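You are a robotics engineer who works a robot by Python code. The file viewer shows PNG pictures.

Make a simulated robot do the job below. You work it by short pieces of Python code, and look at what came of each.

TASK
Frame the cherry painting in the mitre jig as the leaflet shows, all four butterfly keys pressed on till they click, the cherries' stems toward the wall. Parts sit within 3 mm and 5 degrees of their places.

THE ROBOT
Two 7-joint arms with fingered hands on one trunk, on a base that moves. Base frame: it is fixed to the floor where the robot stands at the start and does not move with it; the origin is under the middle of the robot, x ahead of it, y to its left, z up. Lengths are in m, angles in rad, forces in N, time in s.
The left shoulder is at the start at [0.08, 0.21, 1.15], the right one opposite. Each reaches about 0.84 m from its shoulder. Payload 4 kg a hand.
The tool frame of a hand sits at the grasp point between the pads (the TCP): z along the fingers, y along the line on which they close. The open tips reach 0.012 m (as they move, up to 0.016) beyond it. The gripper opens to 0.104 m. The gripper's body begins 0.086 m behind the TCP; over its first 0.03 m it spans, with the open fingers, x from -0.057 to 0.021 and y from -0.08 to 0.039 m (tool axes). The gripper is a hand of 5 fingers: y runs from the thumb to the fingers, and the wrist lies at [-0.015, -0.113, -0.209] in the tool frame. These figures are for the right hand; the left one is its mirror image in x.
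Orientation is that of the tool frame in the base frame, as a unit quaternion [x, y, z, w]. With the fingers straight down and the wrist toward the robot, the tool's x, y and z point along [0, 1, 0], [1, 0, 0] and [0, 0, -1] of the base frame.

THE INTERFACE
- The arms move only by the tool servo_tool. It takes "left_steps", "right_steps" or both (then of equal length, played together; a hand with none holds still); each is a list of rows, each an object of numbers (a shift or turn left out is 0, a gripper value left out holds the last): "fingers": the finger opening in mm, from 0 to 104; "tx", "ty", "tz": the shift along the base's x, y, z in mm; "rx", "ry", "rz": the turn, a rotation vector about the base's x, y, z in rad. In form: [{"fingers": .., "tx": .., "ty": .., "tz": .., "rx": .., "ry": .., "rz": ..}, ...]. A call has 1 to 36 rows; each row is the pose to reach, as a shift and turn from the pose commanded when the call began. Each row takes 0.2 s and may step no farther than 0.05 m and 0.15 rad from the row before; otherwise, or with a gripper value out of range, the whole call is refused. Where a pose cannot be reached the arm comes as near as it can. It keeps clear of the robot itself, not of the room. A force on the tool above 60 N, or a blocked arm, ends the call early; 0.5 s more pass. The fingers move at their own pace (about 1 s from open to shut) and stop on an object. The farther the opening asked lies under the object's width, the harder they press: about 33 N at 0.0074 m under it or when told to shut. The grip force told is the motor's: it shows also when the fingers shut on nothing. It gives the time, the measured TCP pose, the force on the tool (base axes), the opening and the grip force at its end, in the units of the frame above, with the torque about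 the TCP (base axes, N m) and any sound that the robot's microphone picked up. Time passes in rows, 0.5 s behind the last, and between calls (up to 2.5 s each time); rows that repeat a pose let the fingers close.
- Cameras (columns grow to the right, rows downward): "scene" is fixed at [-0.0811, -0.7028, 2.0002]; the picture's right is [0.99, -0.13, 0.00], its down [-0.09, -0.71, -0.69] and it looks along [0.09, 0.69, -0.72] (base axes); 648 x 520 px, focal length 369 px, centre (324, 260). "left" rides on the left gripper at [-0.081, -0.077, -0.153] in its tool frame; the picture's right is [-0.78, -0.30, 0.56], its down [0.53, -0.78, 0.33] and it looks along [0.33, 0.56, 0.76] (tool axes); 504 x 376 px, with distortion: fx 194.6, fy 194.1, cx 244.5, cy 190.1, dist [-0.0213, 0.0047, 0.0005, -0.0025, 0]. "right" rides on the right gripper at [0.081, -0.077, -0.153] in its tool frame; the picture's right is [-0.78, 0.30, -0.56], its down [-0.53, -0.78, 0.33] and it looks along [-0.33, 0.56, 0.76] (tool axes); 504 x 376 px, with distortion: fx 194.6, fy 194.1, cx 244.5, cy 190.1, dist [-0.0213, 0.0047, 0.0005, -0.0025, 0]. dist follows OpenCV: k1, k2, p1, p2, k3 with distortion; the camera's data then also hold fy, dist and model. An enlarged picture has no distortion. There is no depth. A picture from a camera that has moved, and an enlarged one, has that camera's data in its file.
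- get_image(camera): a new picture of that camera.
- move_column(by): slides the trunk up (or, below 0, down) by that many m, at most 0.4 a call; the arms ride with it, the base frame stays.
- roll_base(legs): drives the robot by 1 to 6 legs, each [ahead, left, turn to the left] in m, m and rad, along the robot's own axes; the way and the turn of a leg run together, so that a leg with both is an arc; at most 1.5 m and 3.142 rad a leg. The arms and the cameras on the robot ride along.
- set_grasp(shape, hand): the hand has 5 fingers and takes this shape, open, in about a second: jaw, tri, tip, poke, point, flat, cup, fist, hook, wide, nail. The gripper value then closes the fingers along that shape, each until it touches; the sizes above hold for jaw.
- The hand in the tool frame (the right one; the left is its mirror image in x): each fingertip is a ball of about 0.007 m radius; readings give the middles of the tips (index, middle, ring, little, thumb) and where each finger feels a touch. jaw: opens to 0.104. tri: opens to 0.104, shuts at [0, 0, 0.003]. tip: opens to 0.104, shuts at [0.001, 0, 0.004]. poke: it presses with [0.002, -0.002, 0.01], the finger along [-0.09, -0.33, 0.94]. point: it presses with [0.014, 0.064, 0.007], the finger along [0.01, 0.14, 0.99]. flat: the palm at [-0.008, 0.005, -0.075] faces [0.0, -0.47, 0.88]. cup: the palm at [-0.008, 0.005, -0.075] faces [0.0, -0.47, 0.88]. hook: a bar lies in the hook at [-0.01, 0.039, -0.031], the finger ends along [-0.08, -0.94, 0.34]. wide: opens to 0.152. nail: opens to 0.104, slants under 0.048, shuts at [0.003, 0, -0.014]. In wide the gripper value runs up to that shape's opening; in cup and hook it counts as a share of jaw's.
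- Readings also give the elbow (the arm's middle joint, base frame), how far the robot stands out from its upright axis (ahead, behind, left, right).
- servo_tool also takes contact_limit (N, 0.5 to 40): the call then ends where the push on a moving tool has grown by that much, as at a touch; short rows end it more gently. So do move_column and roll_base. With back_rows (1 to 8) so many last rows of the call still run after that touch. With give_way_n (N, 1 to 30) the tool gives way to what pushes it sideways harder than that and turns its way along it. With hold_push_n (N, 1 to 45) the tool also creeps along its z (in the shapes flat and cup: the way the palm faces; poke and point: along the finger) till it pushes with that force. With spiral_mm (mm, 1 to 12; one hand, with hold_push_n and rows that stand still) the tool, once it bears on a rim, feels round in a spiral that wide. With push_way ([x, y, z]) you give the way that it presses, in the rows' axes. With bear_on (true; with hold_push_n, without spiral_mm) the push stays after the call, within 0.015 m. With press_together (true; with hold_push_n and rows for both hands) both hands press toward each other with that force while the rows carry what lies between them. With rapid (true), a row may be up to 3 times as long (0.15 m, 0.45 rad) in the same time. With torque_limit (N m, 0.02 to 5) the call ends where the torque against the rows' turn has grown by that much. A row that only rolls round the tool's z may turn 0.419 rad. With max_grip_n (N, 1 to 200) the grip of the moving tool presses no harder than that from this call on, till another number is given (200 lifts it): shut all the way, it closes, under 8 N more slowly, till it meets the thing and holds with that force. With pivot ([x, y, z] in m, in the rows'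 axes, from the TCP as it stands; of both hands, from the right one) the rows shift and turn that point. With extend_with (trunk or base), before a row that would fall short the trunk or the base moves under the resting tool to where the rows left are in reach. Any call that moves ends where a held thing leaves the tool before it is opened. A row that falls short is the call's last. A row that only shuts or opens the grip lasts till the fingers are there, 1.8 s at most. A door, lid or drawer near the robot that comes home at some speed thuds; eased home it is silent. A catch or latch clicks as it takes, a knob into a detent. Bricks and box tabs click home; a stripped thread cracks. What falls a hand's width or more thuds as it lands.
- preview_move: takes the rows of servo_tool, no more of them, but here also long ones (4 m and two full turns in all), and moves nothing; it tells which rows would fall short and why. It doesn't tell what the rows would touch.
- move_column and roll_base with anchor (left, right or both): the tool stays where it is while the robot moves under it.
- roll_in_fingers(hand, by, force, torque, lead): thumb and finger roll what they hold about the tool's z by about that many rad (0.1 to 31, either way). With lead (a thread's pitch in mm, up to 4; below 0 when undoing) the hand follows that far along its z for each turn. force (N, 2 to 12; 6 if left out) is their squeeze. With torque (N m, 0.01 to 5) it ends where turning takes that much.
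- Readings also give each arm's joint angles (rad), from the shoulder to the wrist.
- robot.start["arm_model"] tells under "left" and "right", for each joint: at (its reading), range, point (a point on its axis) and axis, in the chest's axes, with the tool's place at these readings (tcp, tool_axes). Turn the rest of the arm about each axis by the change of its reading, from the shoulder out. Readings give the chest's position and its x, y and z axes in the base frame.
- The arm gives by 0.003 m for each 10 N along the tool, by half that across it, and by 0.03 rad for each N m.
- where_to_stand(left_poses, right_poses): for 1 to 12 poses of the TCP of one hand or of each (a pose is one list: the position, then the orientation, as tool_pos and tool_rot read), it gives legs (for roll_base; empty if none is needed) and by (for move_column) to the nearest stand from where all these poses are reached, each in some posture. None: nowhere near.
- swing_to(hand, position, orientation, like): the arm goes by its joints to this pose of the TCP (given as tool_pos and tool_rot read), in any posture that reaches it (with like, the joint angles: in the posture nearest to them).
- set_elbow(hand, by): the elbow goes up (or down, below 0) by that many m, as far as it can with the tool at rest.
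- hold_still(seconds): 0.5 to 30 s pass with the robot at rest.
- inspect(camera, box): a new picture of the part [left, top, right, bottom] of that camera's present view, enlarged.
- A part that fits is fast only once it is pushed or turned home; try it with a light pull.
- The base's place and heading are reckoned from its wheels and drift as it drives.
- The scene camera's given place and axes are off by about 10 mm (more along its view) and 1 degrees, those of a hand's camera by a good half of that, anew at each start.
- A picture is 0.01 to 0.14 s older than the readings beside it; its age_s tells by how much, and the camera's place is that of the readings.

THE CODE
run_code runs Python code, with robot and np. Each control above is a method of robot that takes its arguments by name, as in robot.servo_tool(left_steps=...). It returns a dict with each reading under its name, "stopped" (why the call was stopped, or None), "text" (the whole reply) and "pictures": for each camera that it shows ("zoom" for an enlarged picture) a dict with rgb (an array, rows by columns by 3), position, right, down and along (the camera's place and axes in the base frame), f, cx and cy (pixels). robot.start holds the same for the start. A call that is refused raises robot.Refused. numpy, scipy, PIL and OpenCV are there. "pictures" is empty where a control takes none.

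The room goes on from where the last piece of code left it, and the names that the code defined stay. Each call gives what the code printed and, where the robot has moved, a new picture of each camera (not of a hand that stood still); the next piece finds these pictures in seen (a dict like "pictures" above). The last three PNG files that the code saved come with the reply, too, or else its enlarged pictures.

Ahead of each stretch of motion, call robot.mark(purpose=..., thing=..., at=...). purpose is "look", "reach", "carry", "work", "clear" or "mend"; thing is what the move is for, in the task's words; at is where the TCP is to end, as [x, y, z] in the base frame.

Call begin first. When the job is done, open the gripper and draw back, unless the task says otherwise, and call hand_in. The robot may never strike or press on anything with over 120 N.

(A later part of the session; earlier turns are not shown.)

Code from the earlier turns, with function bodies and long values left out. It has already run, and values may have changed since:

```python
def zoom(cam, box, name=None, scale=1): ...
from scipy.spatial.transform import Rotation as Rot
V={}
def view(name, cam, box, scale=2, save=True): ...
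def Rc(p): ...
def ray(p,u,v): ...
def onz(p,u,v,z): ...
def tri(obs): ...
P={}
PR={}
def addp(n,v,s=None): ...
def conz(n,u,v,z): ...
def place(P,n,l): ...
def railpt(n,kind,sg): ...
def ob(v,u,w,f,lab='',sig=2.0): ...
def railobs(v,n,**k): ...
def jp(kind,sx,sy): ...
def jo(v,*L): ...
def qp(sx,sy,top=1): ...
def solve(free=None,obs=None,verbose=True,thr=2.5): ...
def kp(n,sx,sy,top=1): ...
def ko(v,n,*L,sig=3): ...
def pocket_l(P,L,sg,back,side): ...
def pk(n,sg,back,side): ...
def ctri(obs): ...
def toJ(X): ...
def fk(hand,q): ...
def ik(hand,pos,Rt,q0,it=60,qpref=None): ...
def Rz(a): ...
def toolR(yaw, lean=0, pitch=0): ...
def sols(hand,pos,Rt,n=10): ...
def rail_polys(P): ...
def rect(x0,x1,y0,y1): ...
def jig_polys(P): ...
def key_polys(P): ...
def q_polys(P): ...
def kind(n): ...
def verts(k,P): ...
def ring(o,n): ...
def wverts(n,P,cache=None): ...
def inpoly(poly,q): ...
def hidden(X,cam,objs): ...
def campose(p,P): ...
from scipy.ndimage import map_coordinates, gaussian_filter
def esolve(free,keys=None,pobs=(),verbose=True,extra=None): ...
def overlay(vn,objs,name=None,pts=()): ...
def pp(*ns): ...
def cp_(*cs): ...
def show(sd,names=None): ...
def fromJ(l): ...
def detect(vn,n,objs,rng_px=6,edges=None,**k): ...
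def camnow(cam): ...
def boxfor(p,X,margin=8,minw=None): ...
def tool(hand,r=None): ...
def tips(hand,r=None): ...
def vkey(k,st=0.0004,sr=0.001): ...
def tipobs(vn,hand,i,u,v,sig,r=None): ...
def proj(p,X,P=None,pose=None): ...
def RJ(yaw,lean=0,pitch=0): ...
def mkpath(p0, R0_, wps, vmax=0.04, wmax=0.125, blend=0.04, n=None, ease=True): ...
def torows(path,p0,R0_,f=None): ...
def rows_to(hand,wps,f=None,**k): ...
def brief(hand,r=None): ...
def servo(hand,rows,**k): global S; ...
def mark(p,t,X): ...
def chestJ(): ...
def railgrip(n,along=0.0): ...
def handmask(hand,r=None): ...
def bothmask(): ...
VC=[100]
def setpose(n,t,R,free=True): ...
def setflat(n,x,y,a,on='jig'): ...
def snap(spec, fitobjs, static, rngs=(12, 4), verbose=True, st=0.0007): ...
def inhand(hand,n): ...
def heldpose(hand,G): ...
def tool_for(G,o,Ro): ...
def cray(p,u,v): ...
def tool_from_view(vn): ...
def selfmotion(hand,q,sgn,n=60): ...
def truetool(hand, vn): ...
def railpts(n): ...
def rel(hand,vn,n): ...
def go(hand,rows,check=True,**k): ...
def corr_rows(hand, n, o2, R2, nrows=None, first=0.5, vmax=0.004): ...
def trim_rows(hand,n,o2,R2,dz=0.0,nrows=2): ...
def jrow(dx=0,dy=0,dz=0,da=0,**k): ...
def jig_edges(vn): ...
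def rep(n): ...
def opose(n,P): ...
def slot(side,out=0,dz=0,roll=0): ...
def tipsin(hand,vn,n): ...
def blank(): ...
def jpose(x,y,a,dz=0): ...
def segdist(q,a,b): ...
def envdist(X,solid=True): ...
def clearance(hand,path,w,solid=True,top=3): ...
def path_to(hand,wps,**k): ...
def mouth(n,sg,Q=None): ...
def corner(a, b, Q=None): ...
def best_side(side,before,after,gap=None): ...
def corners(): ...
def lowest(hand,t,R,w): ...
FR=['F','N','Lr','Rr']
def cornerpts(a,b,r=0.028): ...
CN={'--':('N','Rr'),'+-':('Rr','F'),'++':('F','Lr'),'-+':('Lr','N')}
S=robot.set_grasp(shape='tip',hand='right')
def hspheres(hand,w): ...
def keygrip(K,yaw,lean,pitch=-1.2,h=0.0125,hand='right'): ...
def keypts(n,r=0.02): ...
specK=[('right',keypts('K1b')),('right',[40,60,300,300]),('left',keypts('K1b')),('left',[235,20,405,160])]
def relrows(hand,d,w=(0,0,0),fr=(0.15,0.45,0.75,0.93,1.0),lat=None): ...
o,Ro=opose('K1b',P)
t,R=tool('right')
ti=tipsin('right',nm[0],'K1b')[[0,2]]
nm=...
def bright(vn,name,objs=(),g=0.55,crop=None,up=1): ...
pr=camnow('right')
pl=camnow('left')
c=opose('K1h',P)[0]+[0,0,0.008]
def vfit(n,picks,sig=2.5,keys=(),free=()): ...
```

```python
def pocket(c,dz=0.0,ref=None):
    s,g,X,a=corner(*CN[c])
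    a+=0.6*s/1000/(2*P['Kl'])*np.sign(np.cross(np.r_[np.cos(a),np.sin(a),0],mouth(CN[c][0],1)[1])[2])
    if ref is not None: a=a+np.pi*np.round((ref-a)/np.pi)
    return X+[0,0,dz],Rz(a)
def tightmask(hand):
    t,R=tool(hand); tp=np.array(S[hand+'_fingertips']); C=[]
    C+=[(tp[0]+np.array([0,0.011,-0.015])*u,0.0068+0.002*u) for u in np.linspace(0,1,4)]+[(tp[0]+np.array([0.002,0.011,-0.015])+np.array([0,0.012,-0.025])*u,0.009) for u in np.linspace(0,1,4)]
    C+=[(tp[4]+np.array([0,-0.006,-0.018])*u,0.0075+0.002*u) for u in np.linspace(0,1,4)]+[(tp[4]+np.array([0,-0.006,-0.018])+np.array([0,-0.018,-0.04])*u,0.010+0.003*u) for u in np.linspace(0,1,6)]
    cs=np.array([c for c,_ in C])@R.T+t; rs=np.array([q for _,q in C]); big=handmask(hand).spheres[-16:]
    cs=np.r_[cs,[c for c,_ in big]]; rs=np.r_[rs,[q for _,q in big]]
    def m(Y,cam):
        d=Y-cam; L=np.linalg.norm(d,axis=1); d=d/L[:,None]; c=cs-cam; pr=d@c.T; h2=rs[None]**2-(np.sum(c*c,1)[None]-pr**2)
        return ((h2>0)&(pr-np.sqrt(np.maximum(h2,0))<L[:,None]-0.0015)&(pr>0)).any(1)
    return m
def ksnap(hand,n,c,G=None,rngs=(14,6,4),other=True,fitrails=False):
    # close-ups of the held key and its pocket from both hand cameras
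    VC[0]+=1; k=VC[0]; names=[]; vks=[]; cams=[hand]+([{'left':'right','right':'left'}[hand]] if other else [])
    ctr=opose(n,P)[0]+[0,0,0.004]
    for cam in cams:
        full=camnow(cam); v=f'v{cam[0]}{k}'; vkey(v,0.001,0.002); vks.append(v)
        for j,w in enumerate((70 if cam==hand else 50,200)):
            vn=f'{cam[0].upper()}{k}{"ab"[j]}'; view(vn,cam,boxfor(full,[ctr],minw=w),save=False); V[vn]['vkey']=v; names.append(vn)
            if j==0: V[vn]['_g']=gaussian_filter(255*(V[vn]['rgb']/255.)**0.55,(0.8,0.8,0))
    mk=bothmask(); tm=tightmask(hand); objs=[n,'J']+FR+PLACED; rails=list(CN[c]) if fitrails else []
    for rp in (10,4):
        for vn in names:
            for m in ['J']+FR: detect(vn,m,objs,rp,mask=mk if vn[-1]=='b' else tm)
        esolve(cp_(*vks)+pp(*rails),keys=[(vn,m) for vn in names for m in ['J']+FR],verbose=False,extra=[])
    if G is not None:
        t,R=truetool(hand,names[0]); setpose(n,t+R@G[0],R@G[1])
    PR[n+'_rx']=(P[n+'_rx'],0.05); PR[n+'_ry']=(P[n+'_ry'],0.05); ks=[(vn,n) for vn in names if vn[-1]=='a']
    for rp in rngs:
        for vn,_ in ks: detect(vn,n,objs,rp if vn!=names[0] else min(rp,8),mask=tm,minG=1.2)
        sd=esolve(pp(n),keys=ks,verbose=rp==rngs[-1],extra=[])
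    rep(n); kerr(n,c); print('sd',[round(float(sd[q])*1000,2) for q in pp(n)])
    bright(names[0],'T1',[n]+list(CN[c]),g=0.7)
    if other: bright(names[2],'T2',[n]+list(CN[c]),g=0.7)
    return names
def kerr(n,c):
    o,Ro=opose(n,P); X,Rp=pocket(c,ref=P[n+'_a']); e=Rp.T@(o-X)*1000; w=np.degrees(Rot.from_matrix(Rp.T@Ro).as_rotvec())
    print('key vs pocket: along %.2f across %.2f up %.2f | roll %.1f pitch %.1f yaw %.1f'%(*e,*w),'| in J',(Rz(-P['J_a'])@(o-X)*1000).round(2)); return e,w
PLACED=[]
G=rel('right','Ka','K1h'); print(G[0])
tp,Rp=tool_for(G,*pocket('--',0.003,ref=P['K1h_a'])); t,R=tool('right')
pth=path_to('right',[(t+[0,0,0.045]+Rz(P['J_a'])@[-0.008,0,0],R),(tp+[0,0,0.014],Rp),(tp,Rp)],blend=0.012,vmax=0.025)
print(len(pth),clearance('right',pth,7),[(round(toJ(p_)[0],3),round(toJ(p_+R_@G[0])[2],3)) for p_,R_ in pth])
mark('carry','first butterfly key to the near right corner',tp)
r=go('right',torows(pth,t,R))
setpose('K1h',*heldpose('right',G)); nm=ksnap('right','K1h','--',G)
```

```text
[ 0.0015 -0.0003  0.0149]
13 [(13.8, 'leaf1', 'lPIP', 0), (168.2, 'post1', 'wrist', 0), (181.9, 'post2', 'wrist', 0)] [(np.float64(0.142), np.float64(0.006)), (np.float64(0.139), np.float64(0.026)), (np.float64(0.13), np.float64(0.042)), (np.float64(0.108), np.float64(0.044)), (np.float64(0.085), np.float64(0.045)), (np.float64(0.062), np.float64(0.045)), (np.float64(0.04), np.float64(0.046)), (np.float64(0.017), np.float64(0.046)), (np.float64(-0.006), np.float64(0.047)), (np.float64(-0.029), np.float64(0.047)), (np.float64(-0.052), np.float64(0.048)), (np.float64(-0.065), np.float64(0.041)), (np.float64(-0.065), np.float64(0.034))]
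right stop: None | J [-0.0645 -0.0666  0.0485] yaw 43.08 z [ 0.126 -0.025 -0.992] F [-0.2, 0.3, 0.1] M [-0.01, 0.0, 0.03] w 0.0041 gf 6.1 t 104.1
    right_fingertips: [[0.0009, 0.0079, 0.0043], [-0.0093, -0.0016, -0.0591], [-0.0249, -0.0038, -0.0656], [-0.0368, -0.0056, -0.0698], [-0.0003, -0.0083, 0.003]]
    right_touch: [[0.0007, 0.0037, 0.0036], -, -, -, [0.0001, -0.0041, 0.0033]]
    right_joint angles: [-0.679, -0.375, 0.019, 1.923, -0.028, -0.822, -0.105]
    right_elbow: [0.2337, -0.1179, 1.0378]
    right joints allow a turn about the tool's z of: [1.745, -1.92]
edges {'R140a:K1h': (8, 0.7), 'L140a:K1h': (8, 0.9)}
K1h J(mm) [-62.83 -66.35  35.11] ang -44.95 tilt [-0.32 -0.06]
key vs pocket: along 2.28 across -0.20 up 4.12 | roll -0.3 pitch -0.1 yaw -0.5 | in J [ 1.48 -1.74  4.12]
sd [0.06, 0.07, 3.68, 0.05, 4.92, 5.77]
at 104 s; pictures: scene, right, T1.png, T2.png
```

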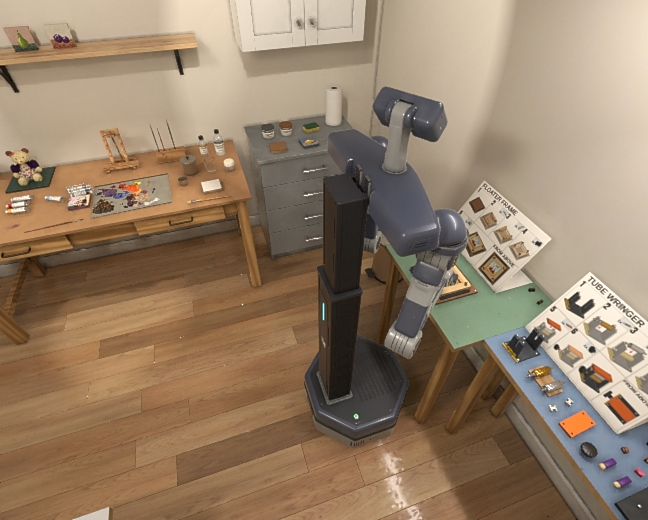

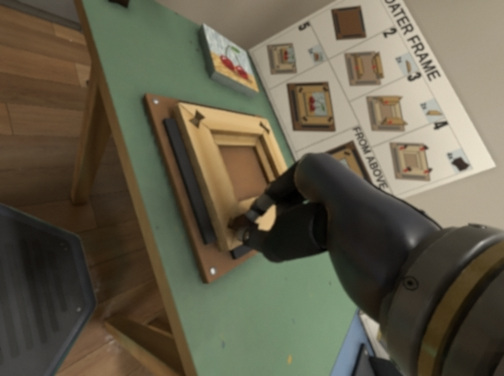

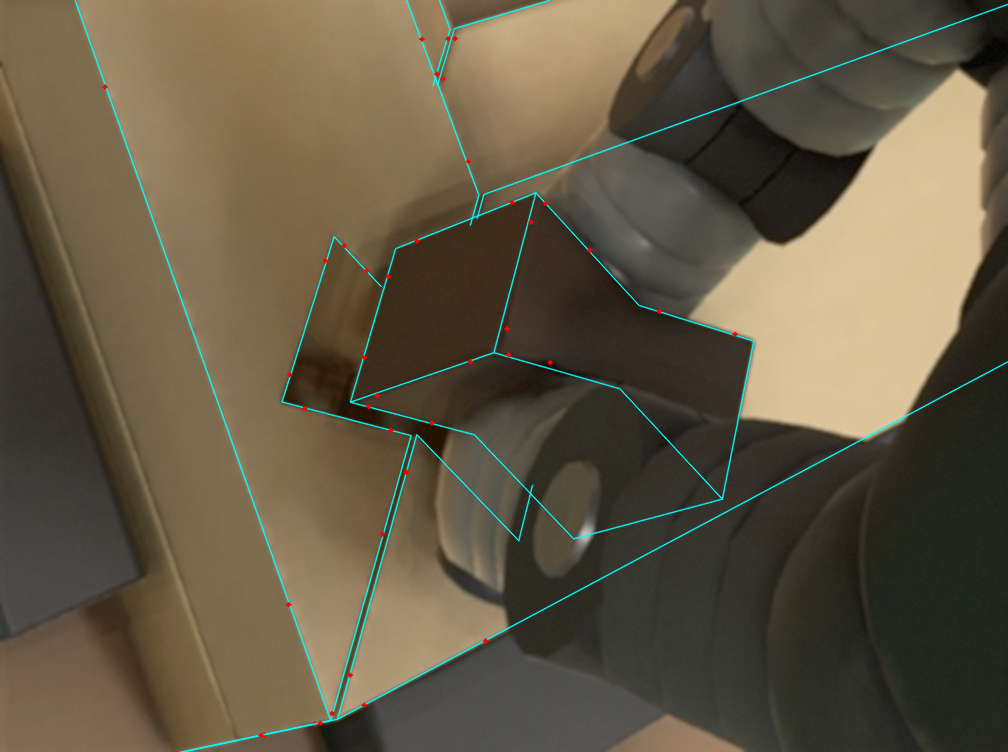

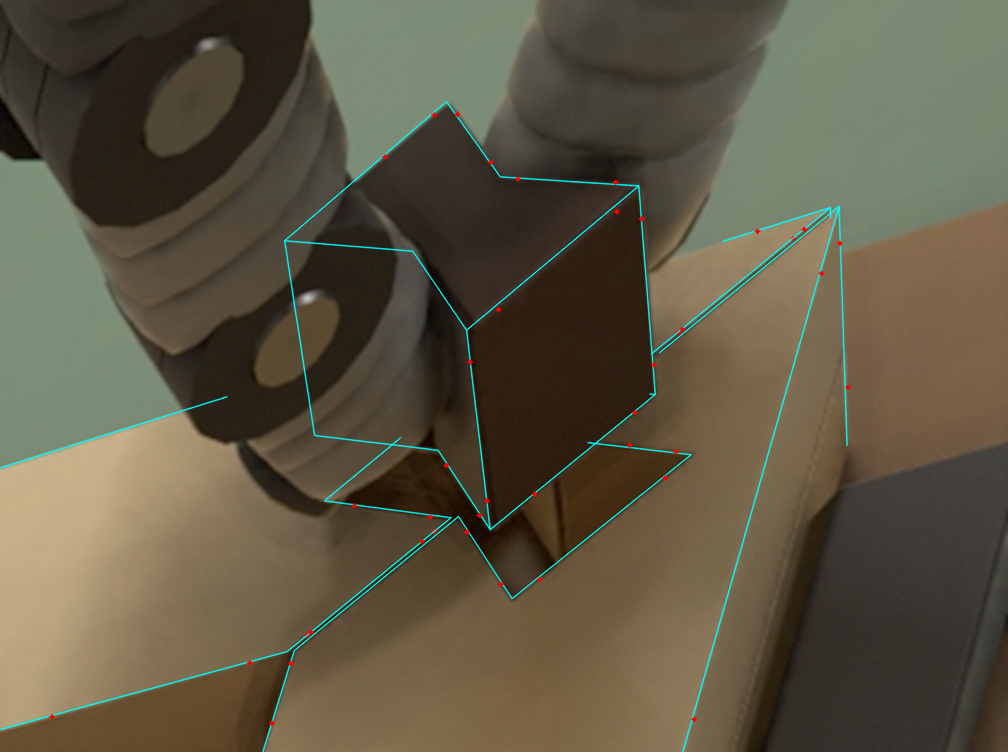

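```python
def keymove(hand,n,c,up,gain=0.85,rot=1.0,fr=(0.4,0.8,1.0),**k):
    o,Ro=opose(n,P); X,Rp=pocket(c,up/1000,ref=P[n+'_a']); t,R=tool(hand)
    w=Rot.from_matrix(Rp@Ro.T).as_rotvec()*rot; dR=Rot.from_rotvec(w).as_matrix(); d=X-o; d[:2]*=gain
    d=d+(dR@(t-o)-(t-o)); print('cmd J',(Rz(-P['J_a'])@d*1000).round(2),np.degrees(w).round(2))
    return servo(hand,relrows(hand,d,w,fr=fr),**k)
G=rel('right',nm[0],'K1h')
keymove('right','K1h','--',1.2,rot=0.7)
setpose('K1h',*heldpose('right',G)); nm=ksnap('right','K1h','--',G)
```

```text
cmd J [-1.29  1.42 -2.92] [ 0.21 -0.08  0.34]
right stop: None | J [-0.0646 -0.0662  0.0457] yaw 43.46 z [ 0.131 -0.023 -0.991] F [0.2, 0.4, -0.1] M [-0.02, -0.01, 0.0] w 0.0041 gf 6.3 t 105.3
    right_fingertips: [[0.0009, 0.0079, 0.0043], [-0.0093, -0.0016, -0.0591], [-0.0249, -0.0038, -0.0656], [-0.0368, -0.0056, -0.0698], [-0.0003, -0.0083, 0.003]]
    right_touch: [[-0.0002, 0.0029, 0.0037], -, -, -, [0.0007, -0.0036, 0.0033]]
    right_joint angles: [-0.681, -0.384, 0.012, 1.918, -0.037, -0.799, -0.101]
    right_elbow: [0.2327, -0.121, 1.0378]
    right joints allow a turn about the tool's z of: [1.745, -1.92]
edges {'R141a:K1h': (7, 1.5), 'L141a:K1h': (9, 0.8)}
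K1h J(mm) [-64.83 -65.36  32.87] ang -44.60 tilt [-0.4  -0.99]
key vs pocket: along 0.15 across -0.90 up 1.88 | roll -0.4 pitch -1.0 yaw -0.1 | in J [-0.53 -0.75  1.88]
sd [0.06, 0.07, 4.42, 0.06, 4.97, 4.47]
at 105 s; pictures: scene, T1.png, T2.png
```

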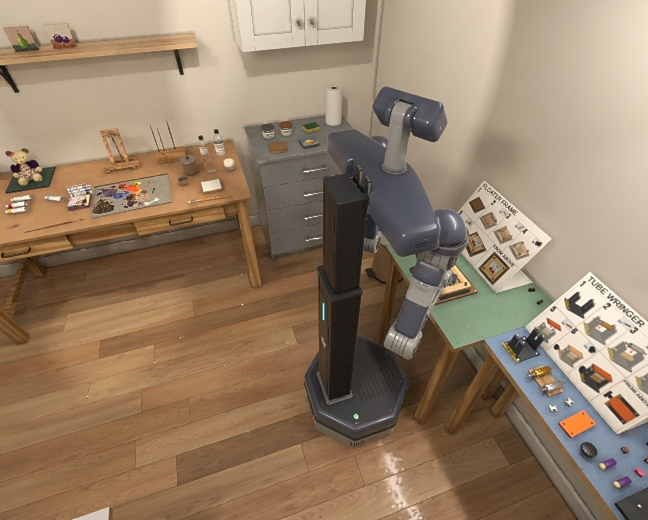

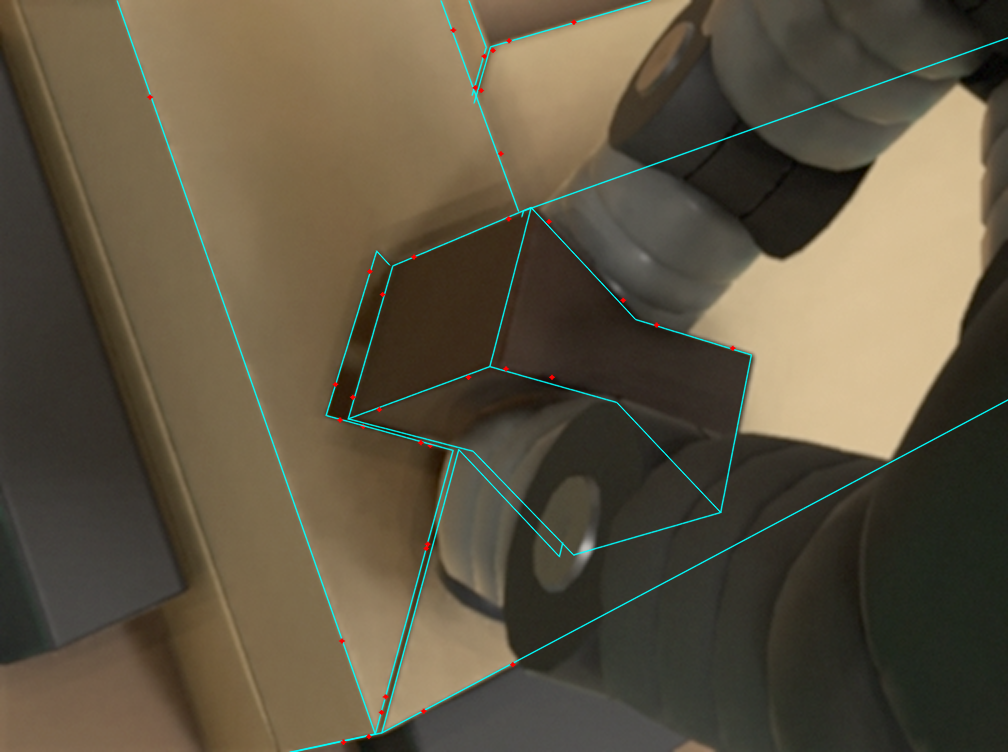

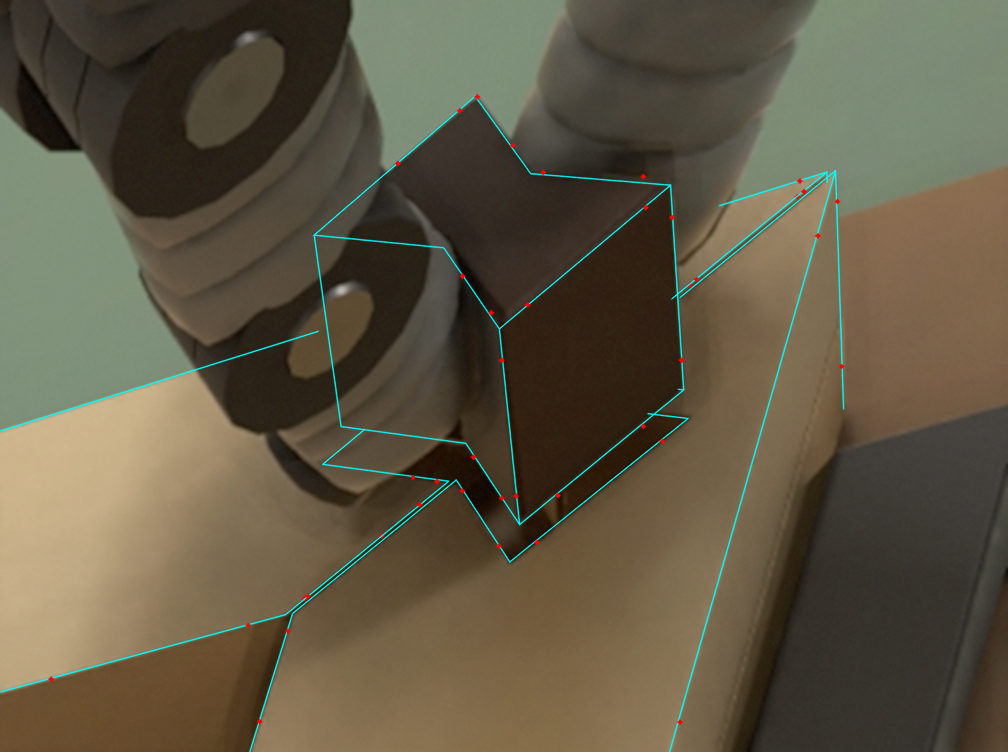

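```python
keymove('right','K1h','--',0.6,gain=0.75,rot=0,fr=(0.5,1.0))
setpose('K1h',*heldpose('right',G)); nm=ksnap('right','K1h','--',G)
```

```text
cmd J [ 0.4   0.56 -1.28] [0. 0. 0.]
right stop: None | J [-0.0647 -0.0645  0.0463] yaw 43.24 z [ 0.13  -0.025 -0.991] F [-0.5, 0.2, -0.6] M [0.01, 0.03, -0.01] w 0.0041 gf 5.5 t 105.7
    right_fingertips: [[0.0009, 0.0079, 0.0043], [-0.0093, -0.0016, -0.0591], [-0.0249, -0.0038, -0.0656], [-0.0368, -0.0056, -0.0698], [-0.0003, -0.0083, 0.003]]
    right_touch: [[-0.0004, 0.0037, 0.0037], -, -, -, [-0.0004, -0.0036, 0.0026]]
    right_joint angles: [-0.681, -0.38, 0.012, 1.915, -0.035, -0.799, -0.101]
    right_elbow: [0.2319, -0.1225, 1.0361]
    right joints allow a turn about the tool's z of: [1.745, -1.92]
edges {'R142a:K1h': (8, 1.2), 'L142a:K1h': (9, 0.6)}
K1h J(mm) [-63.75 -64.73  32.72] ang -44.67 tilt [ 0.05 -0.39]
key vs pocket: along 0.49 across 0.31 up 1.72 | roll 0.0 pitch -0.4 yaw -0.2 | in J [ 0.56 -0.12  1.72]
sd [0.06, 0.06, 3.85, 0.05, 4.53, 5.54]
at 106 s; pictures: scene, T1.png, T2.png
```

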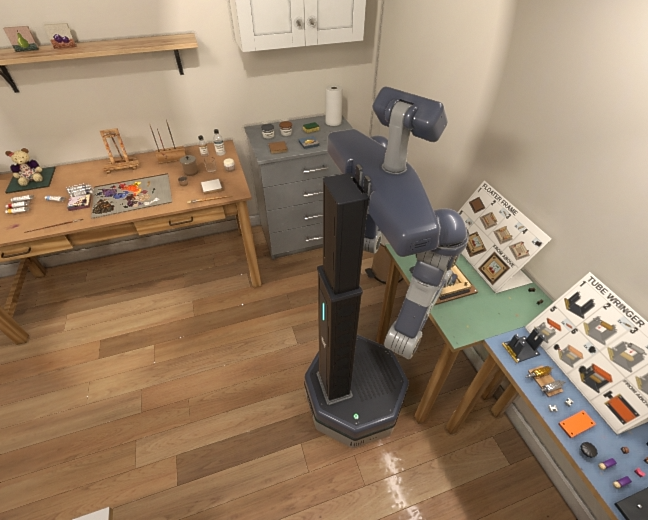

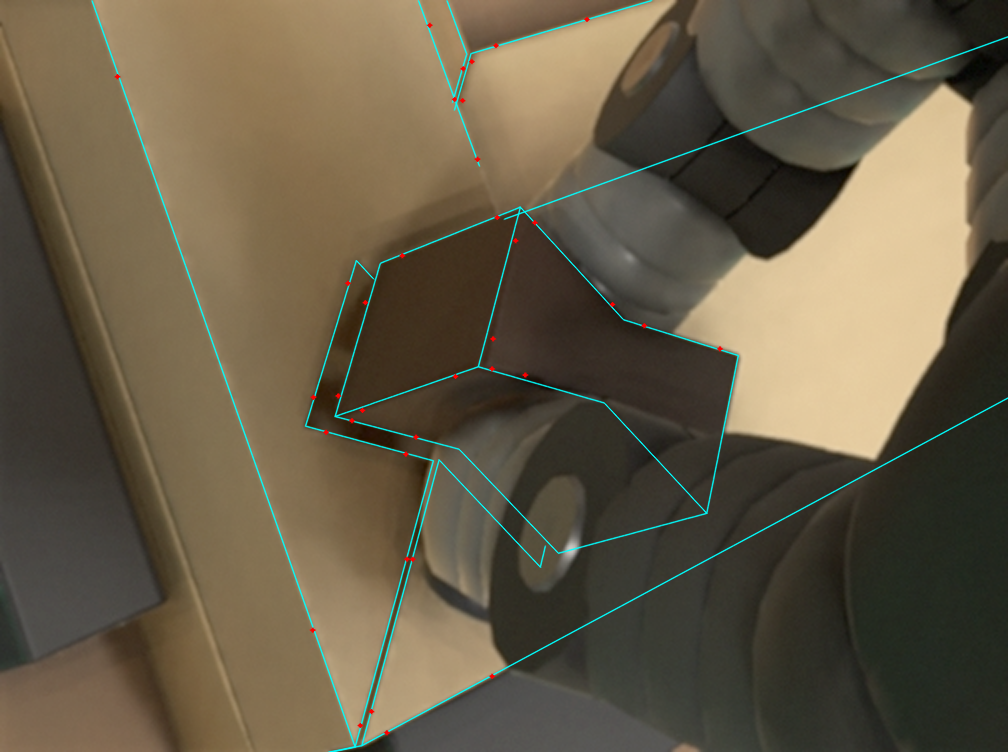

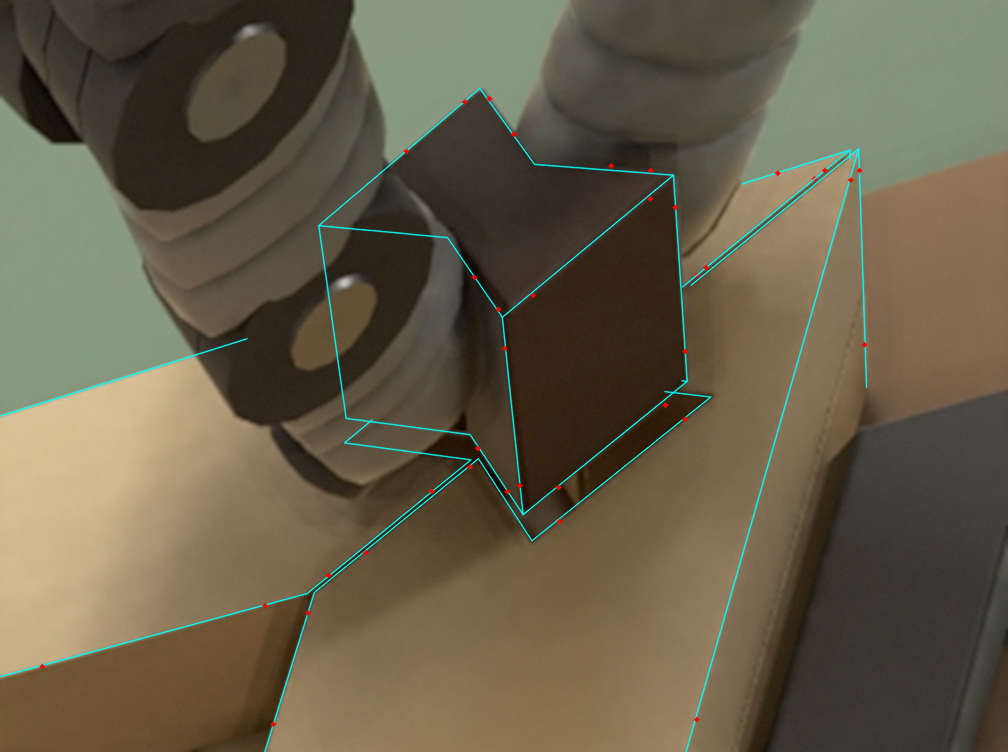

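```python
keymove('right','K1h','--',-2.2,gain=0.6,rot=0,fr=(0.2,0.4,0.6,0.8,1.0),contact_limit=3)
setpose('K1h',*heldpose('right',G)); nm=ksnap('right','K1h','--',G)
```

```text
cmd J [-0.34  0.07 -3.92] [0. 0. 0.]
right stop: stopped in row 5 (right hand): the force on the tool changed by as much as was asked; the commanded pose now lies on the row's line, as far along as the tool got | J [-0.0655 -0.0651  0.0446] yaw 43.24 z [ 0.13  -0.025 -0.991] F [0.1, 0.4, 1.5] M [-0.03, 0.02, 0.02] w 0.0037 gf 5.8 t 107.2
    right_fingertips: [[0.0009, 0.0079, 0.0043], [-0.0093, -0.0016, -0.0591], [-0.0249, -0.0038, -0.0656], [-0.0368, -0.0056, -0.0698], [-0.0003, -0.0083, 0.003]]
    right_touch: [[0.0001, 0.0035, 0.004], -, -, -, [0.0009, -0.0053, 0.0053]]
    right_joint angles: [-0.679, -0.382, 0.01, 1.909, -0.038, -0.792, -0.098]
    right_elbow: [0.2323, -0.1226, 1.038]
    right joints allow a turn about the tool's z of: [1.745, -1.92]
    stopped in row 5 (right hand): the force on the tool changed by as much as was asked; the commanded pose now lies on the row's line, as far along as the tool got
edges {'R143a:K1h': (8, 1.5), 'L143a:K1h': (9, 0.6)}
K1h J(mm) [-64.26 -64.44  30.54] ang -44.27 tilt [-0.16 -0.24]
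key vs pocket: along -0.08 across 0.16 up -0.46 | roll -0.2 pitch -0.2 yaw 0.2 | in J [ 0.05  0.17 -0.46]
sd [0.07, 0.08, 3.88, 0.06, 5.19, 6.33]
at 107 s; pictures: scene, T1.png, T2.png
```

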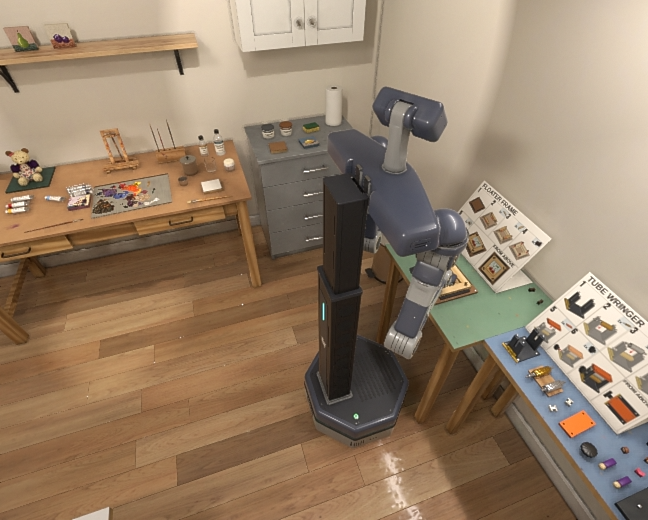

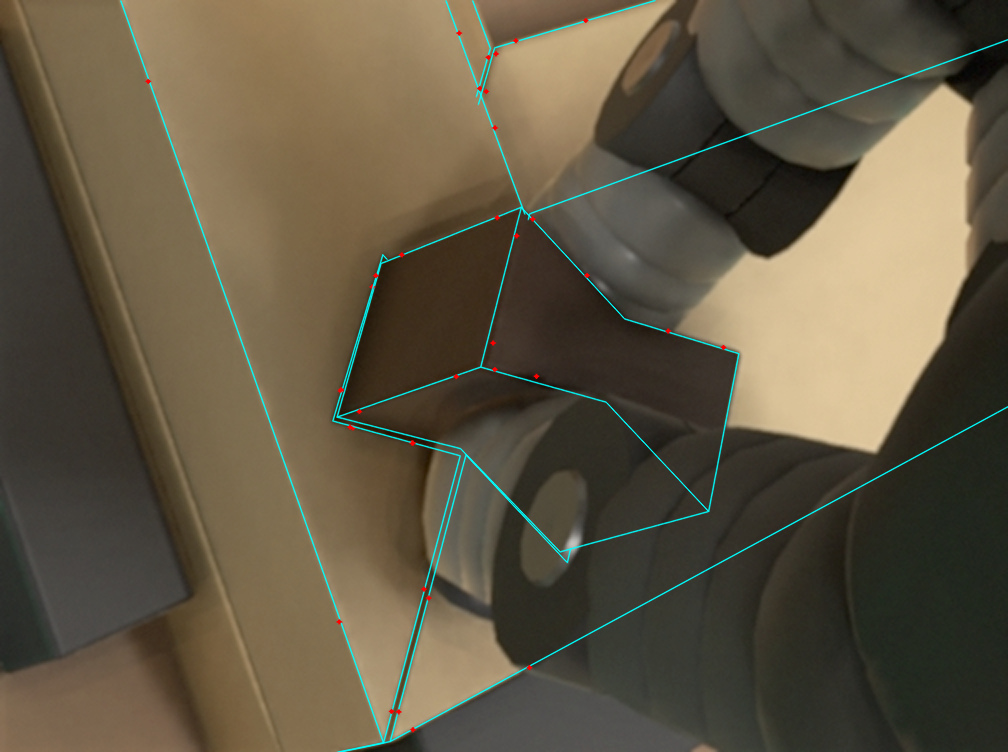

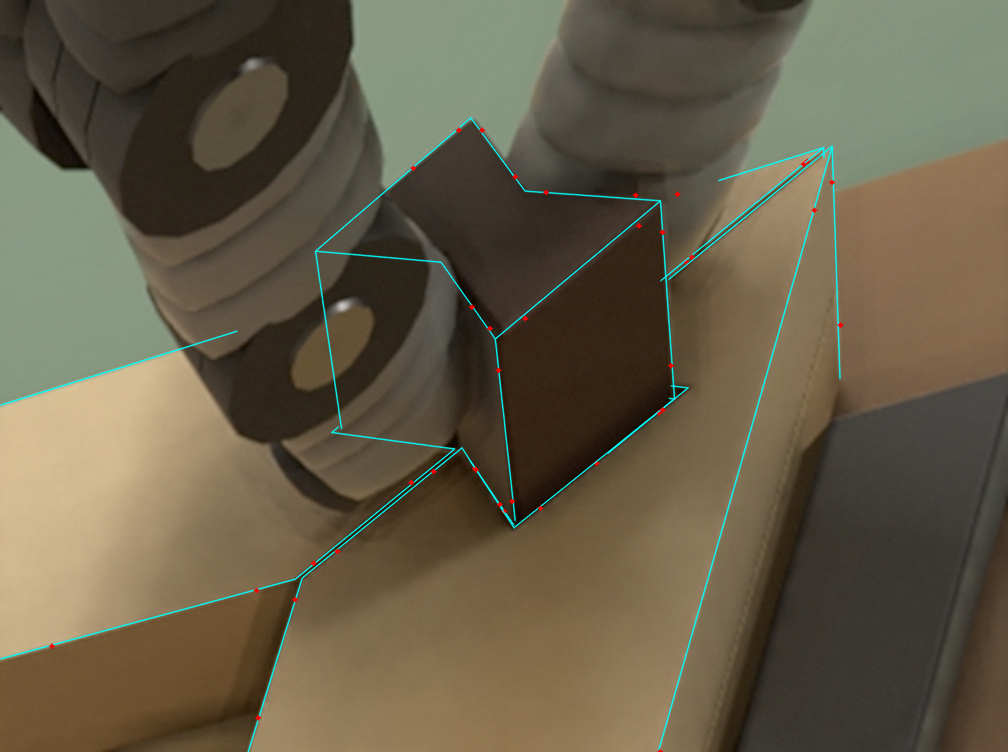

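```python
servo('right',[dict(fingers=11)])
pr=camnow('right'); pl=camnow('left'); c=pocket('--')[0]+[0,0,0.004]
view('Ka','right',boxfor(pr,[c],minw=70),save=False); view('Kb','left',boxfor(pl,[c],minw=50),save=False)
bright('Ka','T1',g=0.7); bright('Kb','T2',g=0.7)
```

```text
right stop: None | J [-0.0656 -0.0649  0.0444] yaw 43.24 z [ 0.13  -0.025 -0.991] F [0.6, 1.3, 2.3] M [0.01, 0.03, -0.01] w 0.0088 gf 0.1 t 108.1
    right_fingertips: [[0.0011, 0.0118, 0.004], [-0.0093, -0.0016, -0.0591], [-0.0249, -0.0038, -0.0656], [-0.0368, -0.0056, -0.0698], [-0.0004, -0.0104, 0.0019]]
    right_touch: [-, -, -, -, [0.0025, -0.0145, 0.0117]]
    right_joint angles: [-0.681, -0.382, 0.009, 1.908, -0.038, -0.792, -0.098]
    right_elbow: [0.2323, -0.1226, 1.038]
    right joints allow a turn about the tool's z of: [1.745, -1.92]
at 108 s; pictures: scene, right, T1.png, T2.png
```

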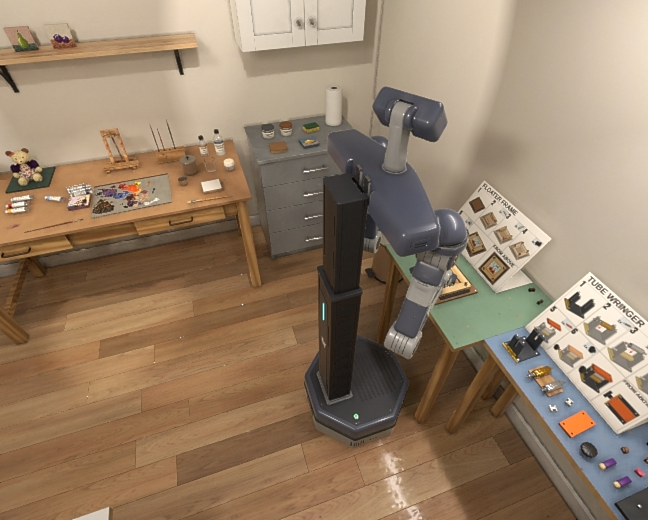

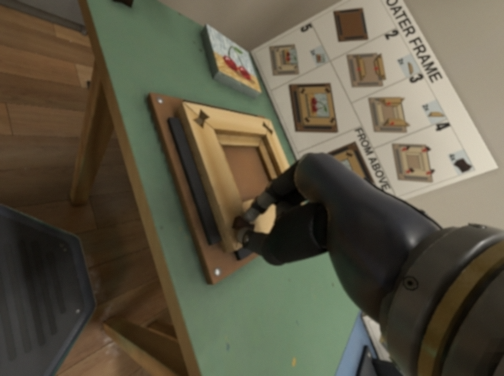

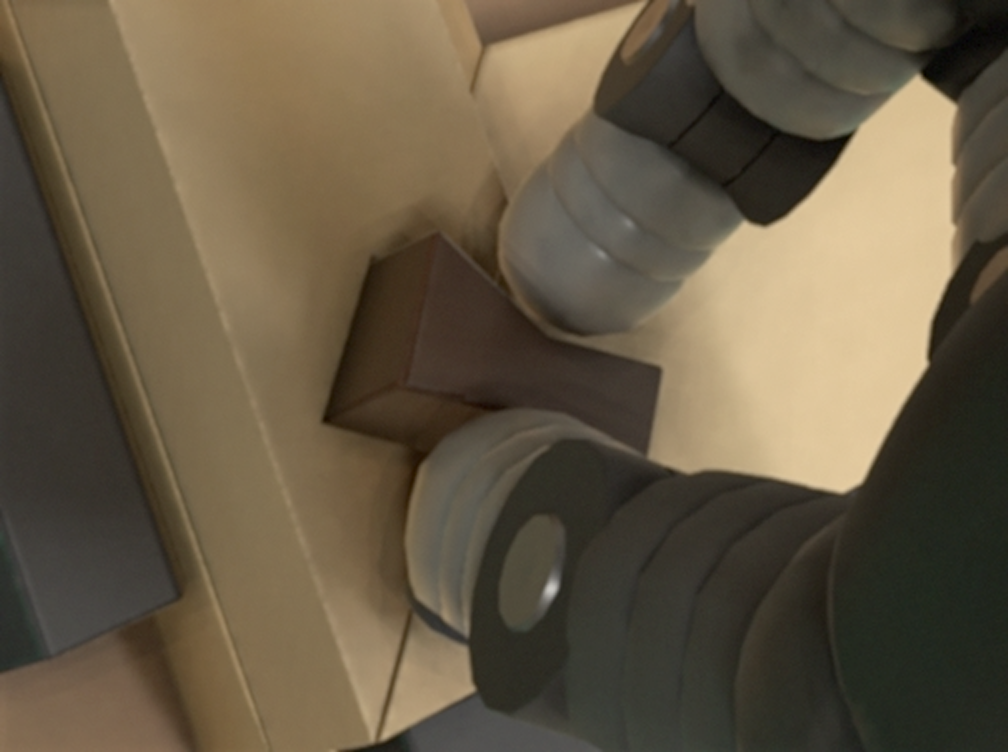

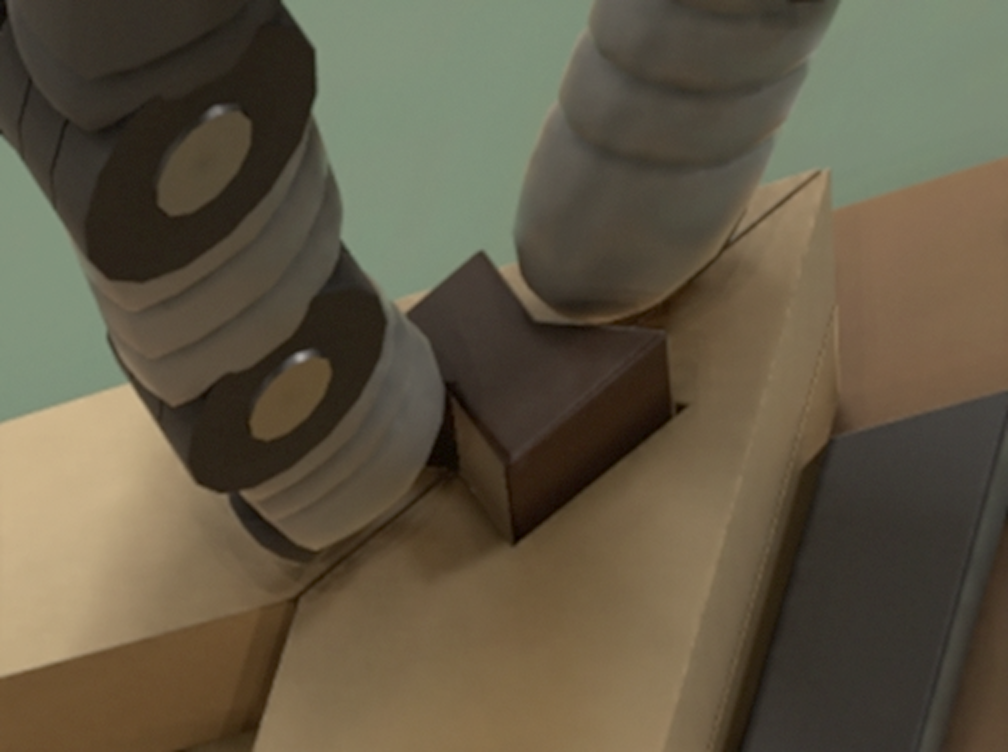

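```python
o,Ro=pocket('--',-0.0085,ref=P['K1h_a']); setpose('K1p',o,Ro); PLACED=['K1p']
a3=np.degrees(P['K3_a']-P['J_a']); g3,R3=keygrip('K3',a3,-9,pitch=-2.0,h=0.013); t,R=tool('right')
pth=path_to('right',[(t+[0,0,0.028],R),(fromJ((0.17,-0.215,0.06)),R3),(g3+[0,0,0.030],R3),(g3+[0,0,0.016],R3)],blend=0.02,vmax=0.035)
print(len(pth),clearance('right',pth,29),clearance('right',[(g3,R3)],29))
rows=torows(pth,t,R,f=lambda k,n:11 if k<2 else 29)
print(robot.preview_move(right_steps=rows+torows([(g3,R3)],t,R))['text'])
a2=np.degrees(P['K2_a']-P['J_a'])
for lean in (20,24,28,32):
    for dyaw in (0,5):
        g2,R2=keygrip('K2',a2+dyaw,lean,pitch=-2.0,h=0.013); print(lean,dyaw,clearance('right',[(g2,R2)],29),clearance('right',[(g2+[0,0,0.016],R2)],29,top=1),lowest('right',g2,R2,29))
g2,R2=keygrip('K2',a2,27,pitch=-2.0,h=0.013)
print(robot.preview_move(right_steps=rows[:12]+torows([(g2,R2)],t,R))['text'])
```

```text
16 [(31.1, 'wall', 'iPIP', 15), (32.3, 'leaf2', 'flange', 15), (36.1, 'leaf1', 'cam', 15)] [(28.3, 'leaf1', 'cam', 0), (29.1, 'leaf2', 'flange', 0), (31.1, 'wall', 'iPIP', 0)]
every row is in reach
right fingertips at the last pose, as now bent (base frame): [[0.922, 0.135, 0.812], [0.907, 0.128, 0.876], [0.911, 0.114, 0.885], [0.914, 0.103, 0.891], [0.902, 0.124, 0.813]]
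20 0 [(8.8, 'leaf1', 'cam', 0), (16.5, 'wall', 'iPIP', 0), (45.5, 'leaf2', 'flange', 0)] [(16.5, 'wall', 'iPIP', 0)] ('tIP', np.float64(17.7))
20 5 [(11.7, 'leaf1', 'cam', 0), (15.3, 'wall', 'iPIP', 0), (37.3, 'leaf2', 'flange', 0)] [(15.3, 'wall', 'iPIP', 0)] ('tIP', np.float64(17.7))
24 0 [(12.6, 'leaf1', 'cam', 0), (17.0, 'wall', 'iPIP', 0), (35.8, 'leaf2', 'flange', 0)] [(17.0, 'wall', 'iPIP', 0)] ('tIP', np.float64(17.2))
24 5 [(15.5, 'wall', 'iPIP', 0), (16.5, 'leaf1', 'cam', 0), (27.3, 'leaf2', 'flange', 0)] [(15.5, 'wall', 'iPIP', 0)] ('tIP', np.float64(17.2))
28 0 [(17.5, 'wall', 'iPIP', 0), (19.2, 'leaf1', 'cam', 0), (26.4, 'leaf2', 'flange', 0)] [(17.5, 'wall', 'iPIP', 0)] ('tIP', np.float64(16.6))
28 5 [(15.8, 'wall', 'iPIP', 0), (17.7, 'leaf2', 'flange', 0), (23.9, 'leaf1', 'cam', 0)] [(15.8, 'wall', 'iPIP', 0)] ('tIP', np.float64(16.6))
32 0 [(17.2, 'leaf2', 'flange', 0), (18.0, 'wall', 'iPIP', 0), (23.2, 'leaf1', 'thumb', 0)] [(18.0, 'wall', 'iPIP', 0)] ('tIP', np.float64(16.0))
32 5 [(8.4, 'leaf2', 'flange', 0), (16.0, 'wall', 'iPIP', 0), (25.1, 'leaf1', 'thumb', 0)] [(10.0, 'leaf2', 'flange', 0)] ('tIP', np.float64(16.0))
every row is in reach
right fingertips at the last pose, as now bent (base frame): [[0.924, 0.196, 0.813], [0.908, 0.158, 0.864], [0.906, 0.141, 0.863], [0.904, 0.128, 0.861], [0.901, 0.194, 0.812]]
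at 108 s; pictures: scene
```

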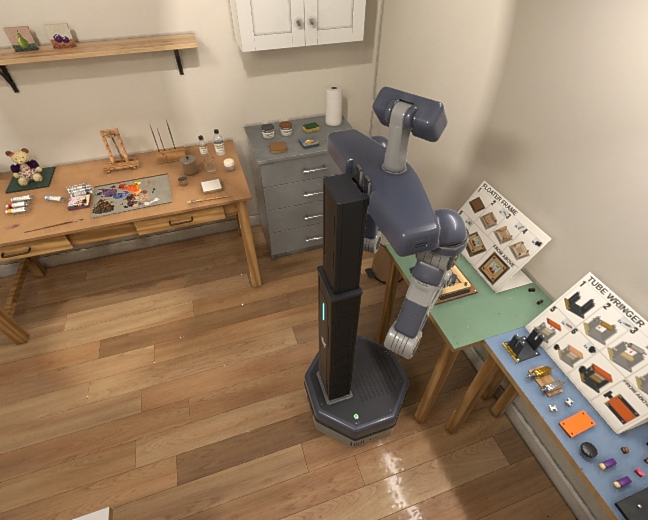

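```python
g3,R3=keygrip('K3',a3,-7,pitch=-2.0,h=0.013); t,R=tool('right')
pth=path_to('right',[(t+[0,0,0.028],R),(fromJ((0.17,-0.215,0.06)),R3),(g3+[0,0,0.030],R3),(g3+[0,0,0.016],R3)],blend=0.015,vmax=0.032)
print(len(pth),clearance('right',pth,29),[toJ(p_).round(3) for p_,_ in pth[:3]])
mark('reach','second butterfly key',g3)
r=go('right',torows(pth,t,R,f=lambda k,n:11 if k<2 else 29))
setflat('K3b',P['K3_x'],P['K3_y'],P['K3_a'],'table'); setflat('K2b',P['K2_x'],P['K2_y'],P['K2_a'],'table')
specK=[('right',keypts('K3b')),('right',keypts('K2b')),('scene',[520,282,550,312]),('left',[235,20,405,160])]
print(chestJ())
view('T1','right',[120,130,330,330])
```

```text
17 [(27.1, 'leaf2', 'flange', 16), (30.8, 'wall', 'iPIP', 16), (38.3, 'leaf1', 'cam', 16)] [array([-0.066, -0.065,  0.054]), array([-0.058, -0.07 ,  0.071]), array([-0.033, -0.086,  0.071])]
right stop: None | J [ 0.3143 -0.2285  0.0303] yaw 12.95 z [ 0.066 -0.112 -0.991] F [-0.4, 0.0, -0.2] M [-0.01, 0.02, 0.03] w 0.0252 gf 0.0 t 112.0
    right_fingertips: [[0.0, 0.0213, 0.0043], [-0.0083, -0.003, -0.0474], [-0.0254, -0.0064, -0.0561], [-0.0357, -0.008, -0.0623], [0.0003, -0.0232, 0.004]]
    right_joint angles: [-0.134, 0.777, 0.358, 0.606, -0.11, -0.67, -0.414]
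    right_elbow: [0.499, 0.0525, 1.0829]
    right joints allow a turn about the tool's z of: [1.047, -0.524]
[-0.3782 -0.0438  0.5099]
at 112 s; pictures: scene, right, T1.png
```

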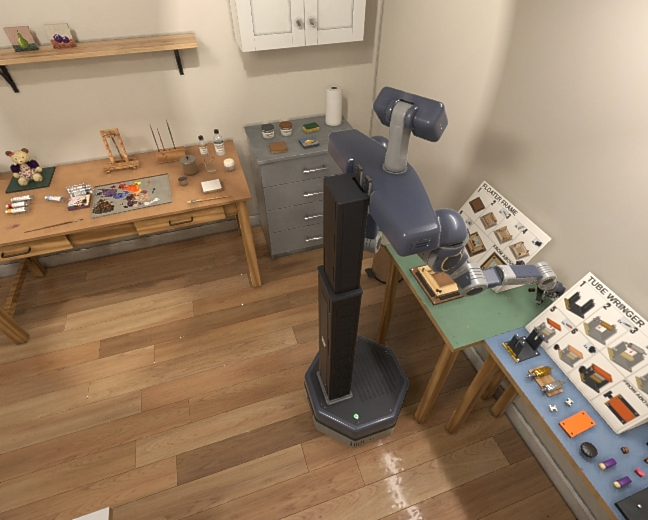

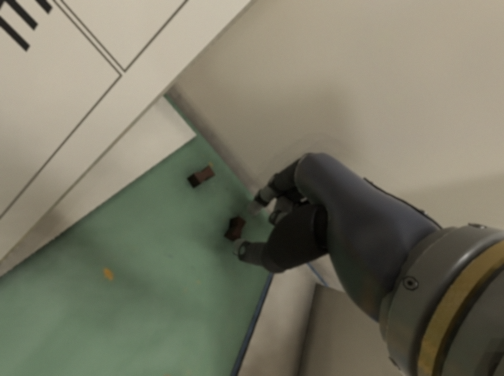

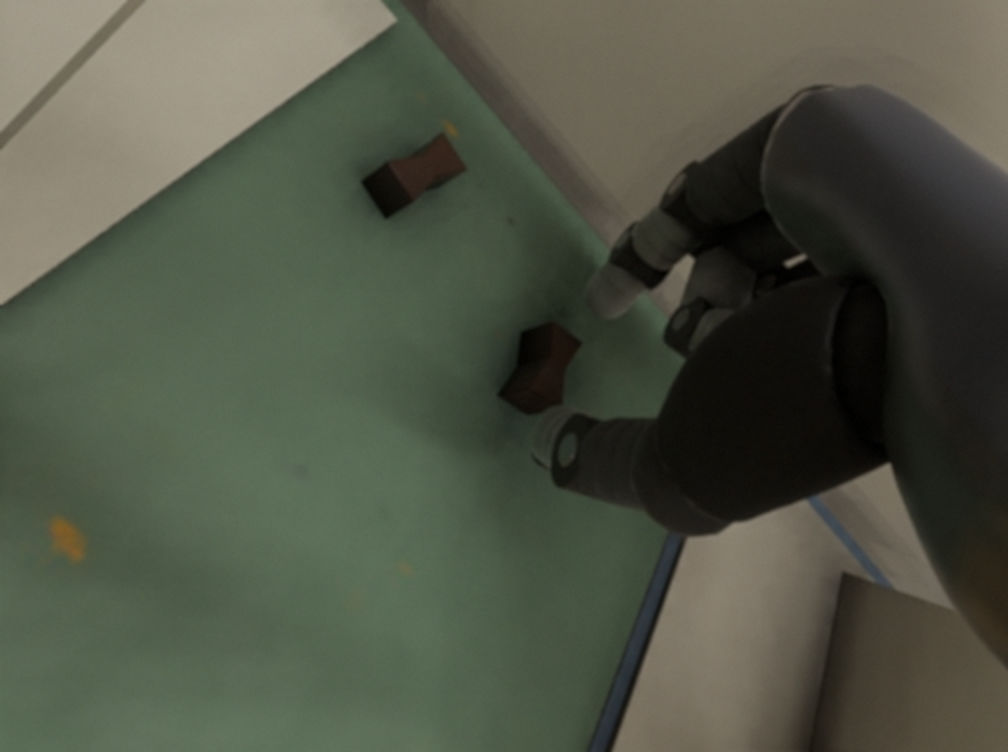

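```python
def pick_look(hand,n,others=(),scenebox=None):
    VC[0]+=1; k=VC[0]; v=f'v{hand[0]}{k}'; vkey(v,0.001,0.002); full=camnow(hand); names=[]; objs=[n]+list(others)
    for j,m in enumerate(objs):
        vn=f'{hand[0].upper()}{k}{"abcd"[j]}'; view(vn,hand,boxfor(full,[opose(m,P)[0]+[0,0,0.008]],minw=70),save=False); V[vn]['vkey']=v; names.append(vn)
        V[vn]['_g']=gaussian_filter(255*(V[vn]['rgb']/255.)**0.55,(0.8,0.8,0))
    tm=tightmask(hand)
    for m in objs:
        for q,s in (('x',0.0004),('y',0.0004),('a',0.03)): PR[f'{m}_{q}']=(P[f'{m}_{q}'],s)
    for rp in (20,8,4):
        for vn,m in zip(names,objs): detect(vn,m,objs,rp,mask=tm,minG=1.5)
        esolve(cp_(v)+pp(*objs),keys=list(zip(names,objs)),verbose=rp==4,extra=[])
    for m in objs: rep(m)
    print(v,(np.array([P[q] for q in cp_(v)])*1000).round(2)); ti=tipsin(hand,names[0],n)[[0,2]]; print('tips',(ti*1000).round(1))
    t,R=truetool(hand,names[0]); pts=[(x,0.007) for x in np.array(S[hand+'_fingertips'])[[0,4]]@R.T+t]
    overlay(names[0],objs,'T1',pts=pts)
    if scenebox: view('Ts','scene',scenebox,1.6,save=False); overlay('Ts',objs,'T2',pts=pts)
    return names,ti
nm,ti=pick_look('right','K3b',['K2b'],[525,283,553,308])
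```

```text
edges {'R144a:K3b': (11, 1.0), 'R144b:K2b': (12, 0.7)}
K3b J(mm) [ 313.61 -230.05    0.  ] ang 13.11 tilt [0. 0.]
K2b J(mm) [ 326.92 -165.58    0.  ] ang -11.75 tilt [0. 0.]
vr144 [ 0.08 -0.27  0.53 -0.27 -2.17 -0.2 ]
tips [[ 21.1  -0.3  28.4]
 [-23.3   0.1  27. ]]
at 112 s; pictures: T1.png, T2.png
```

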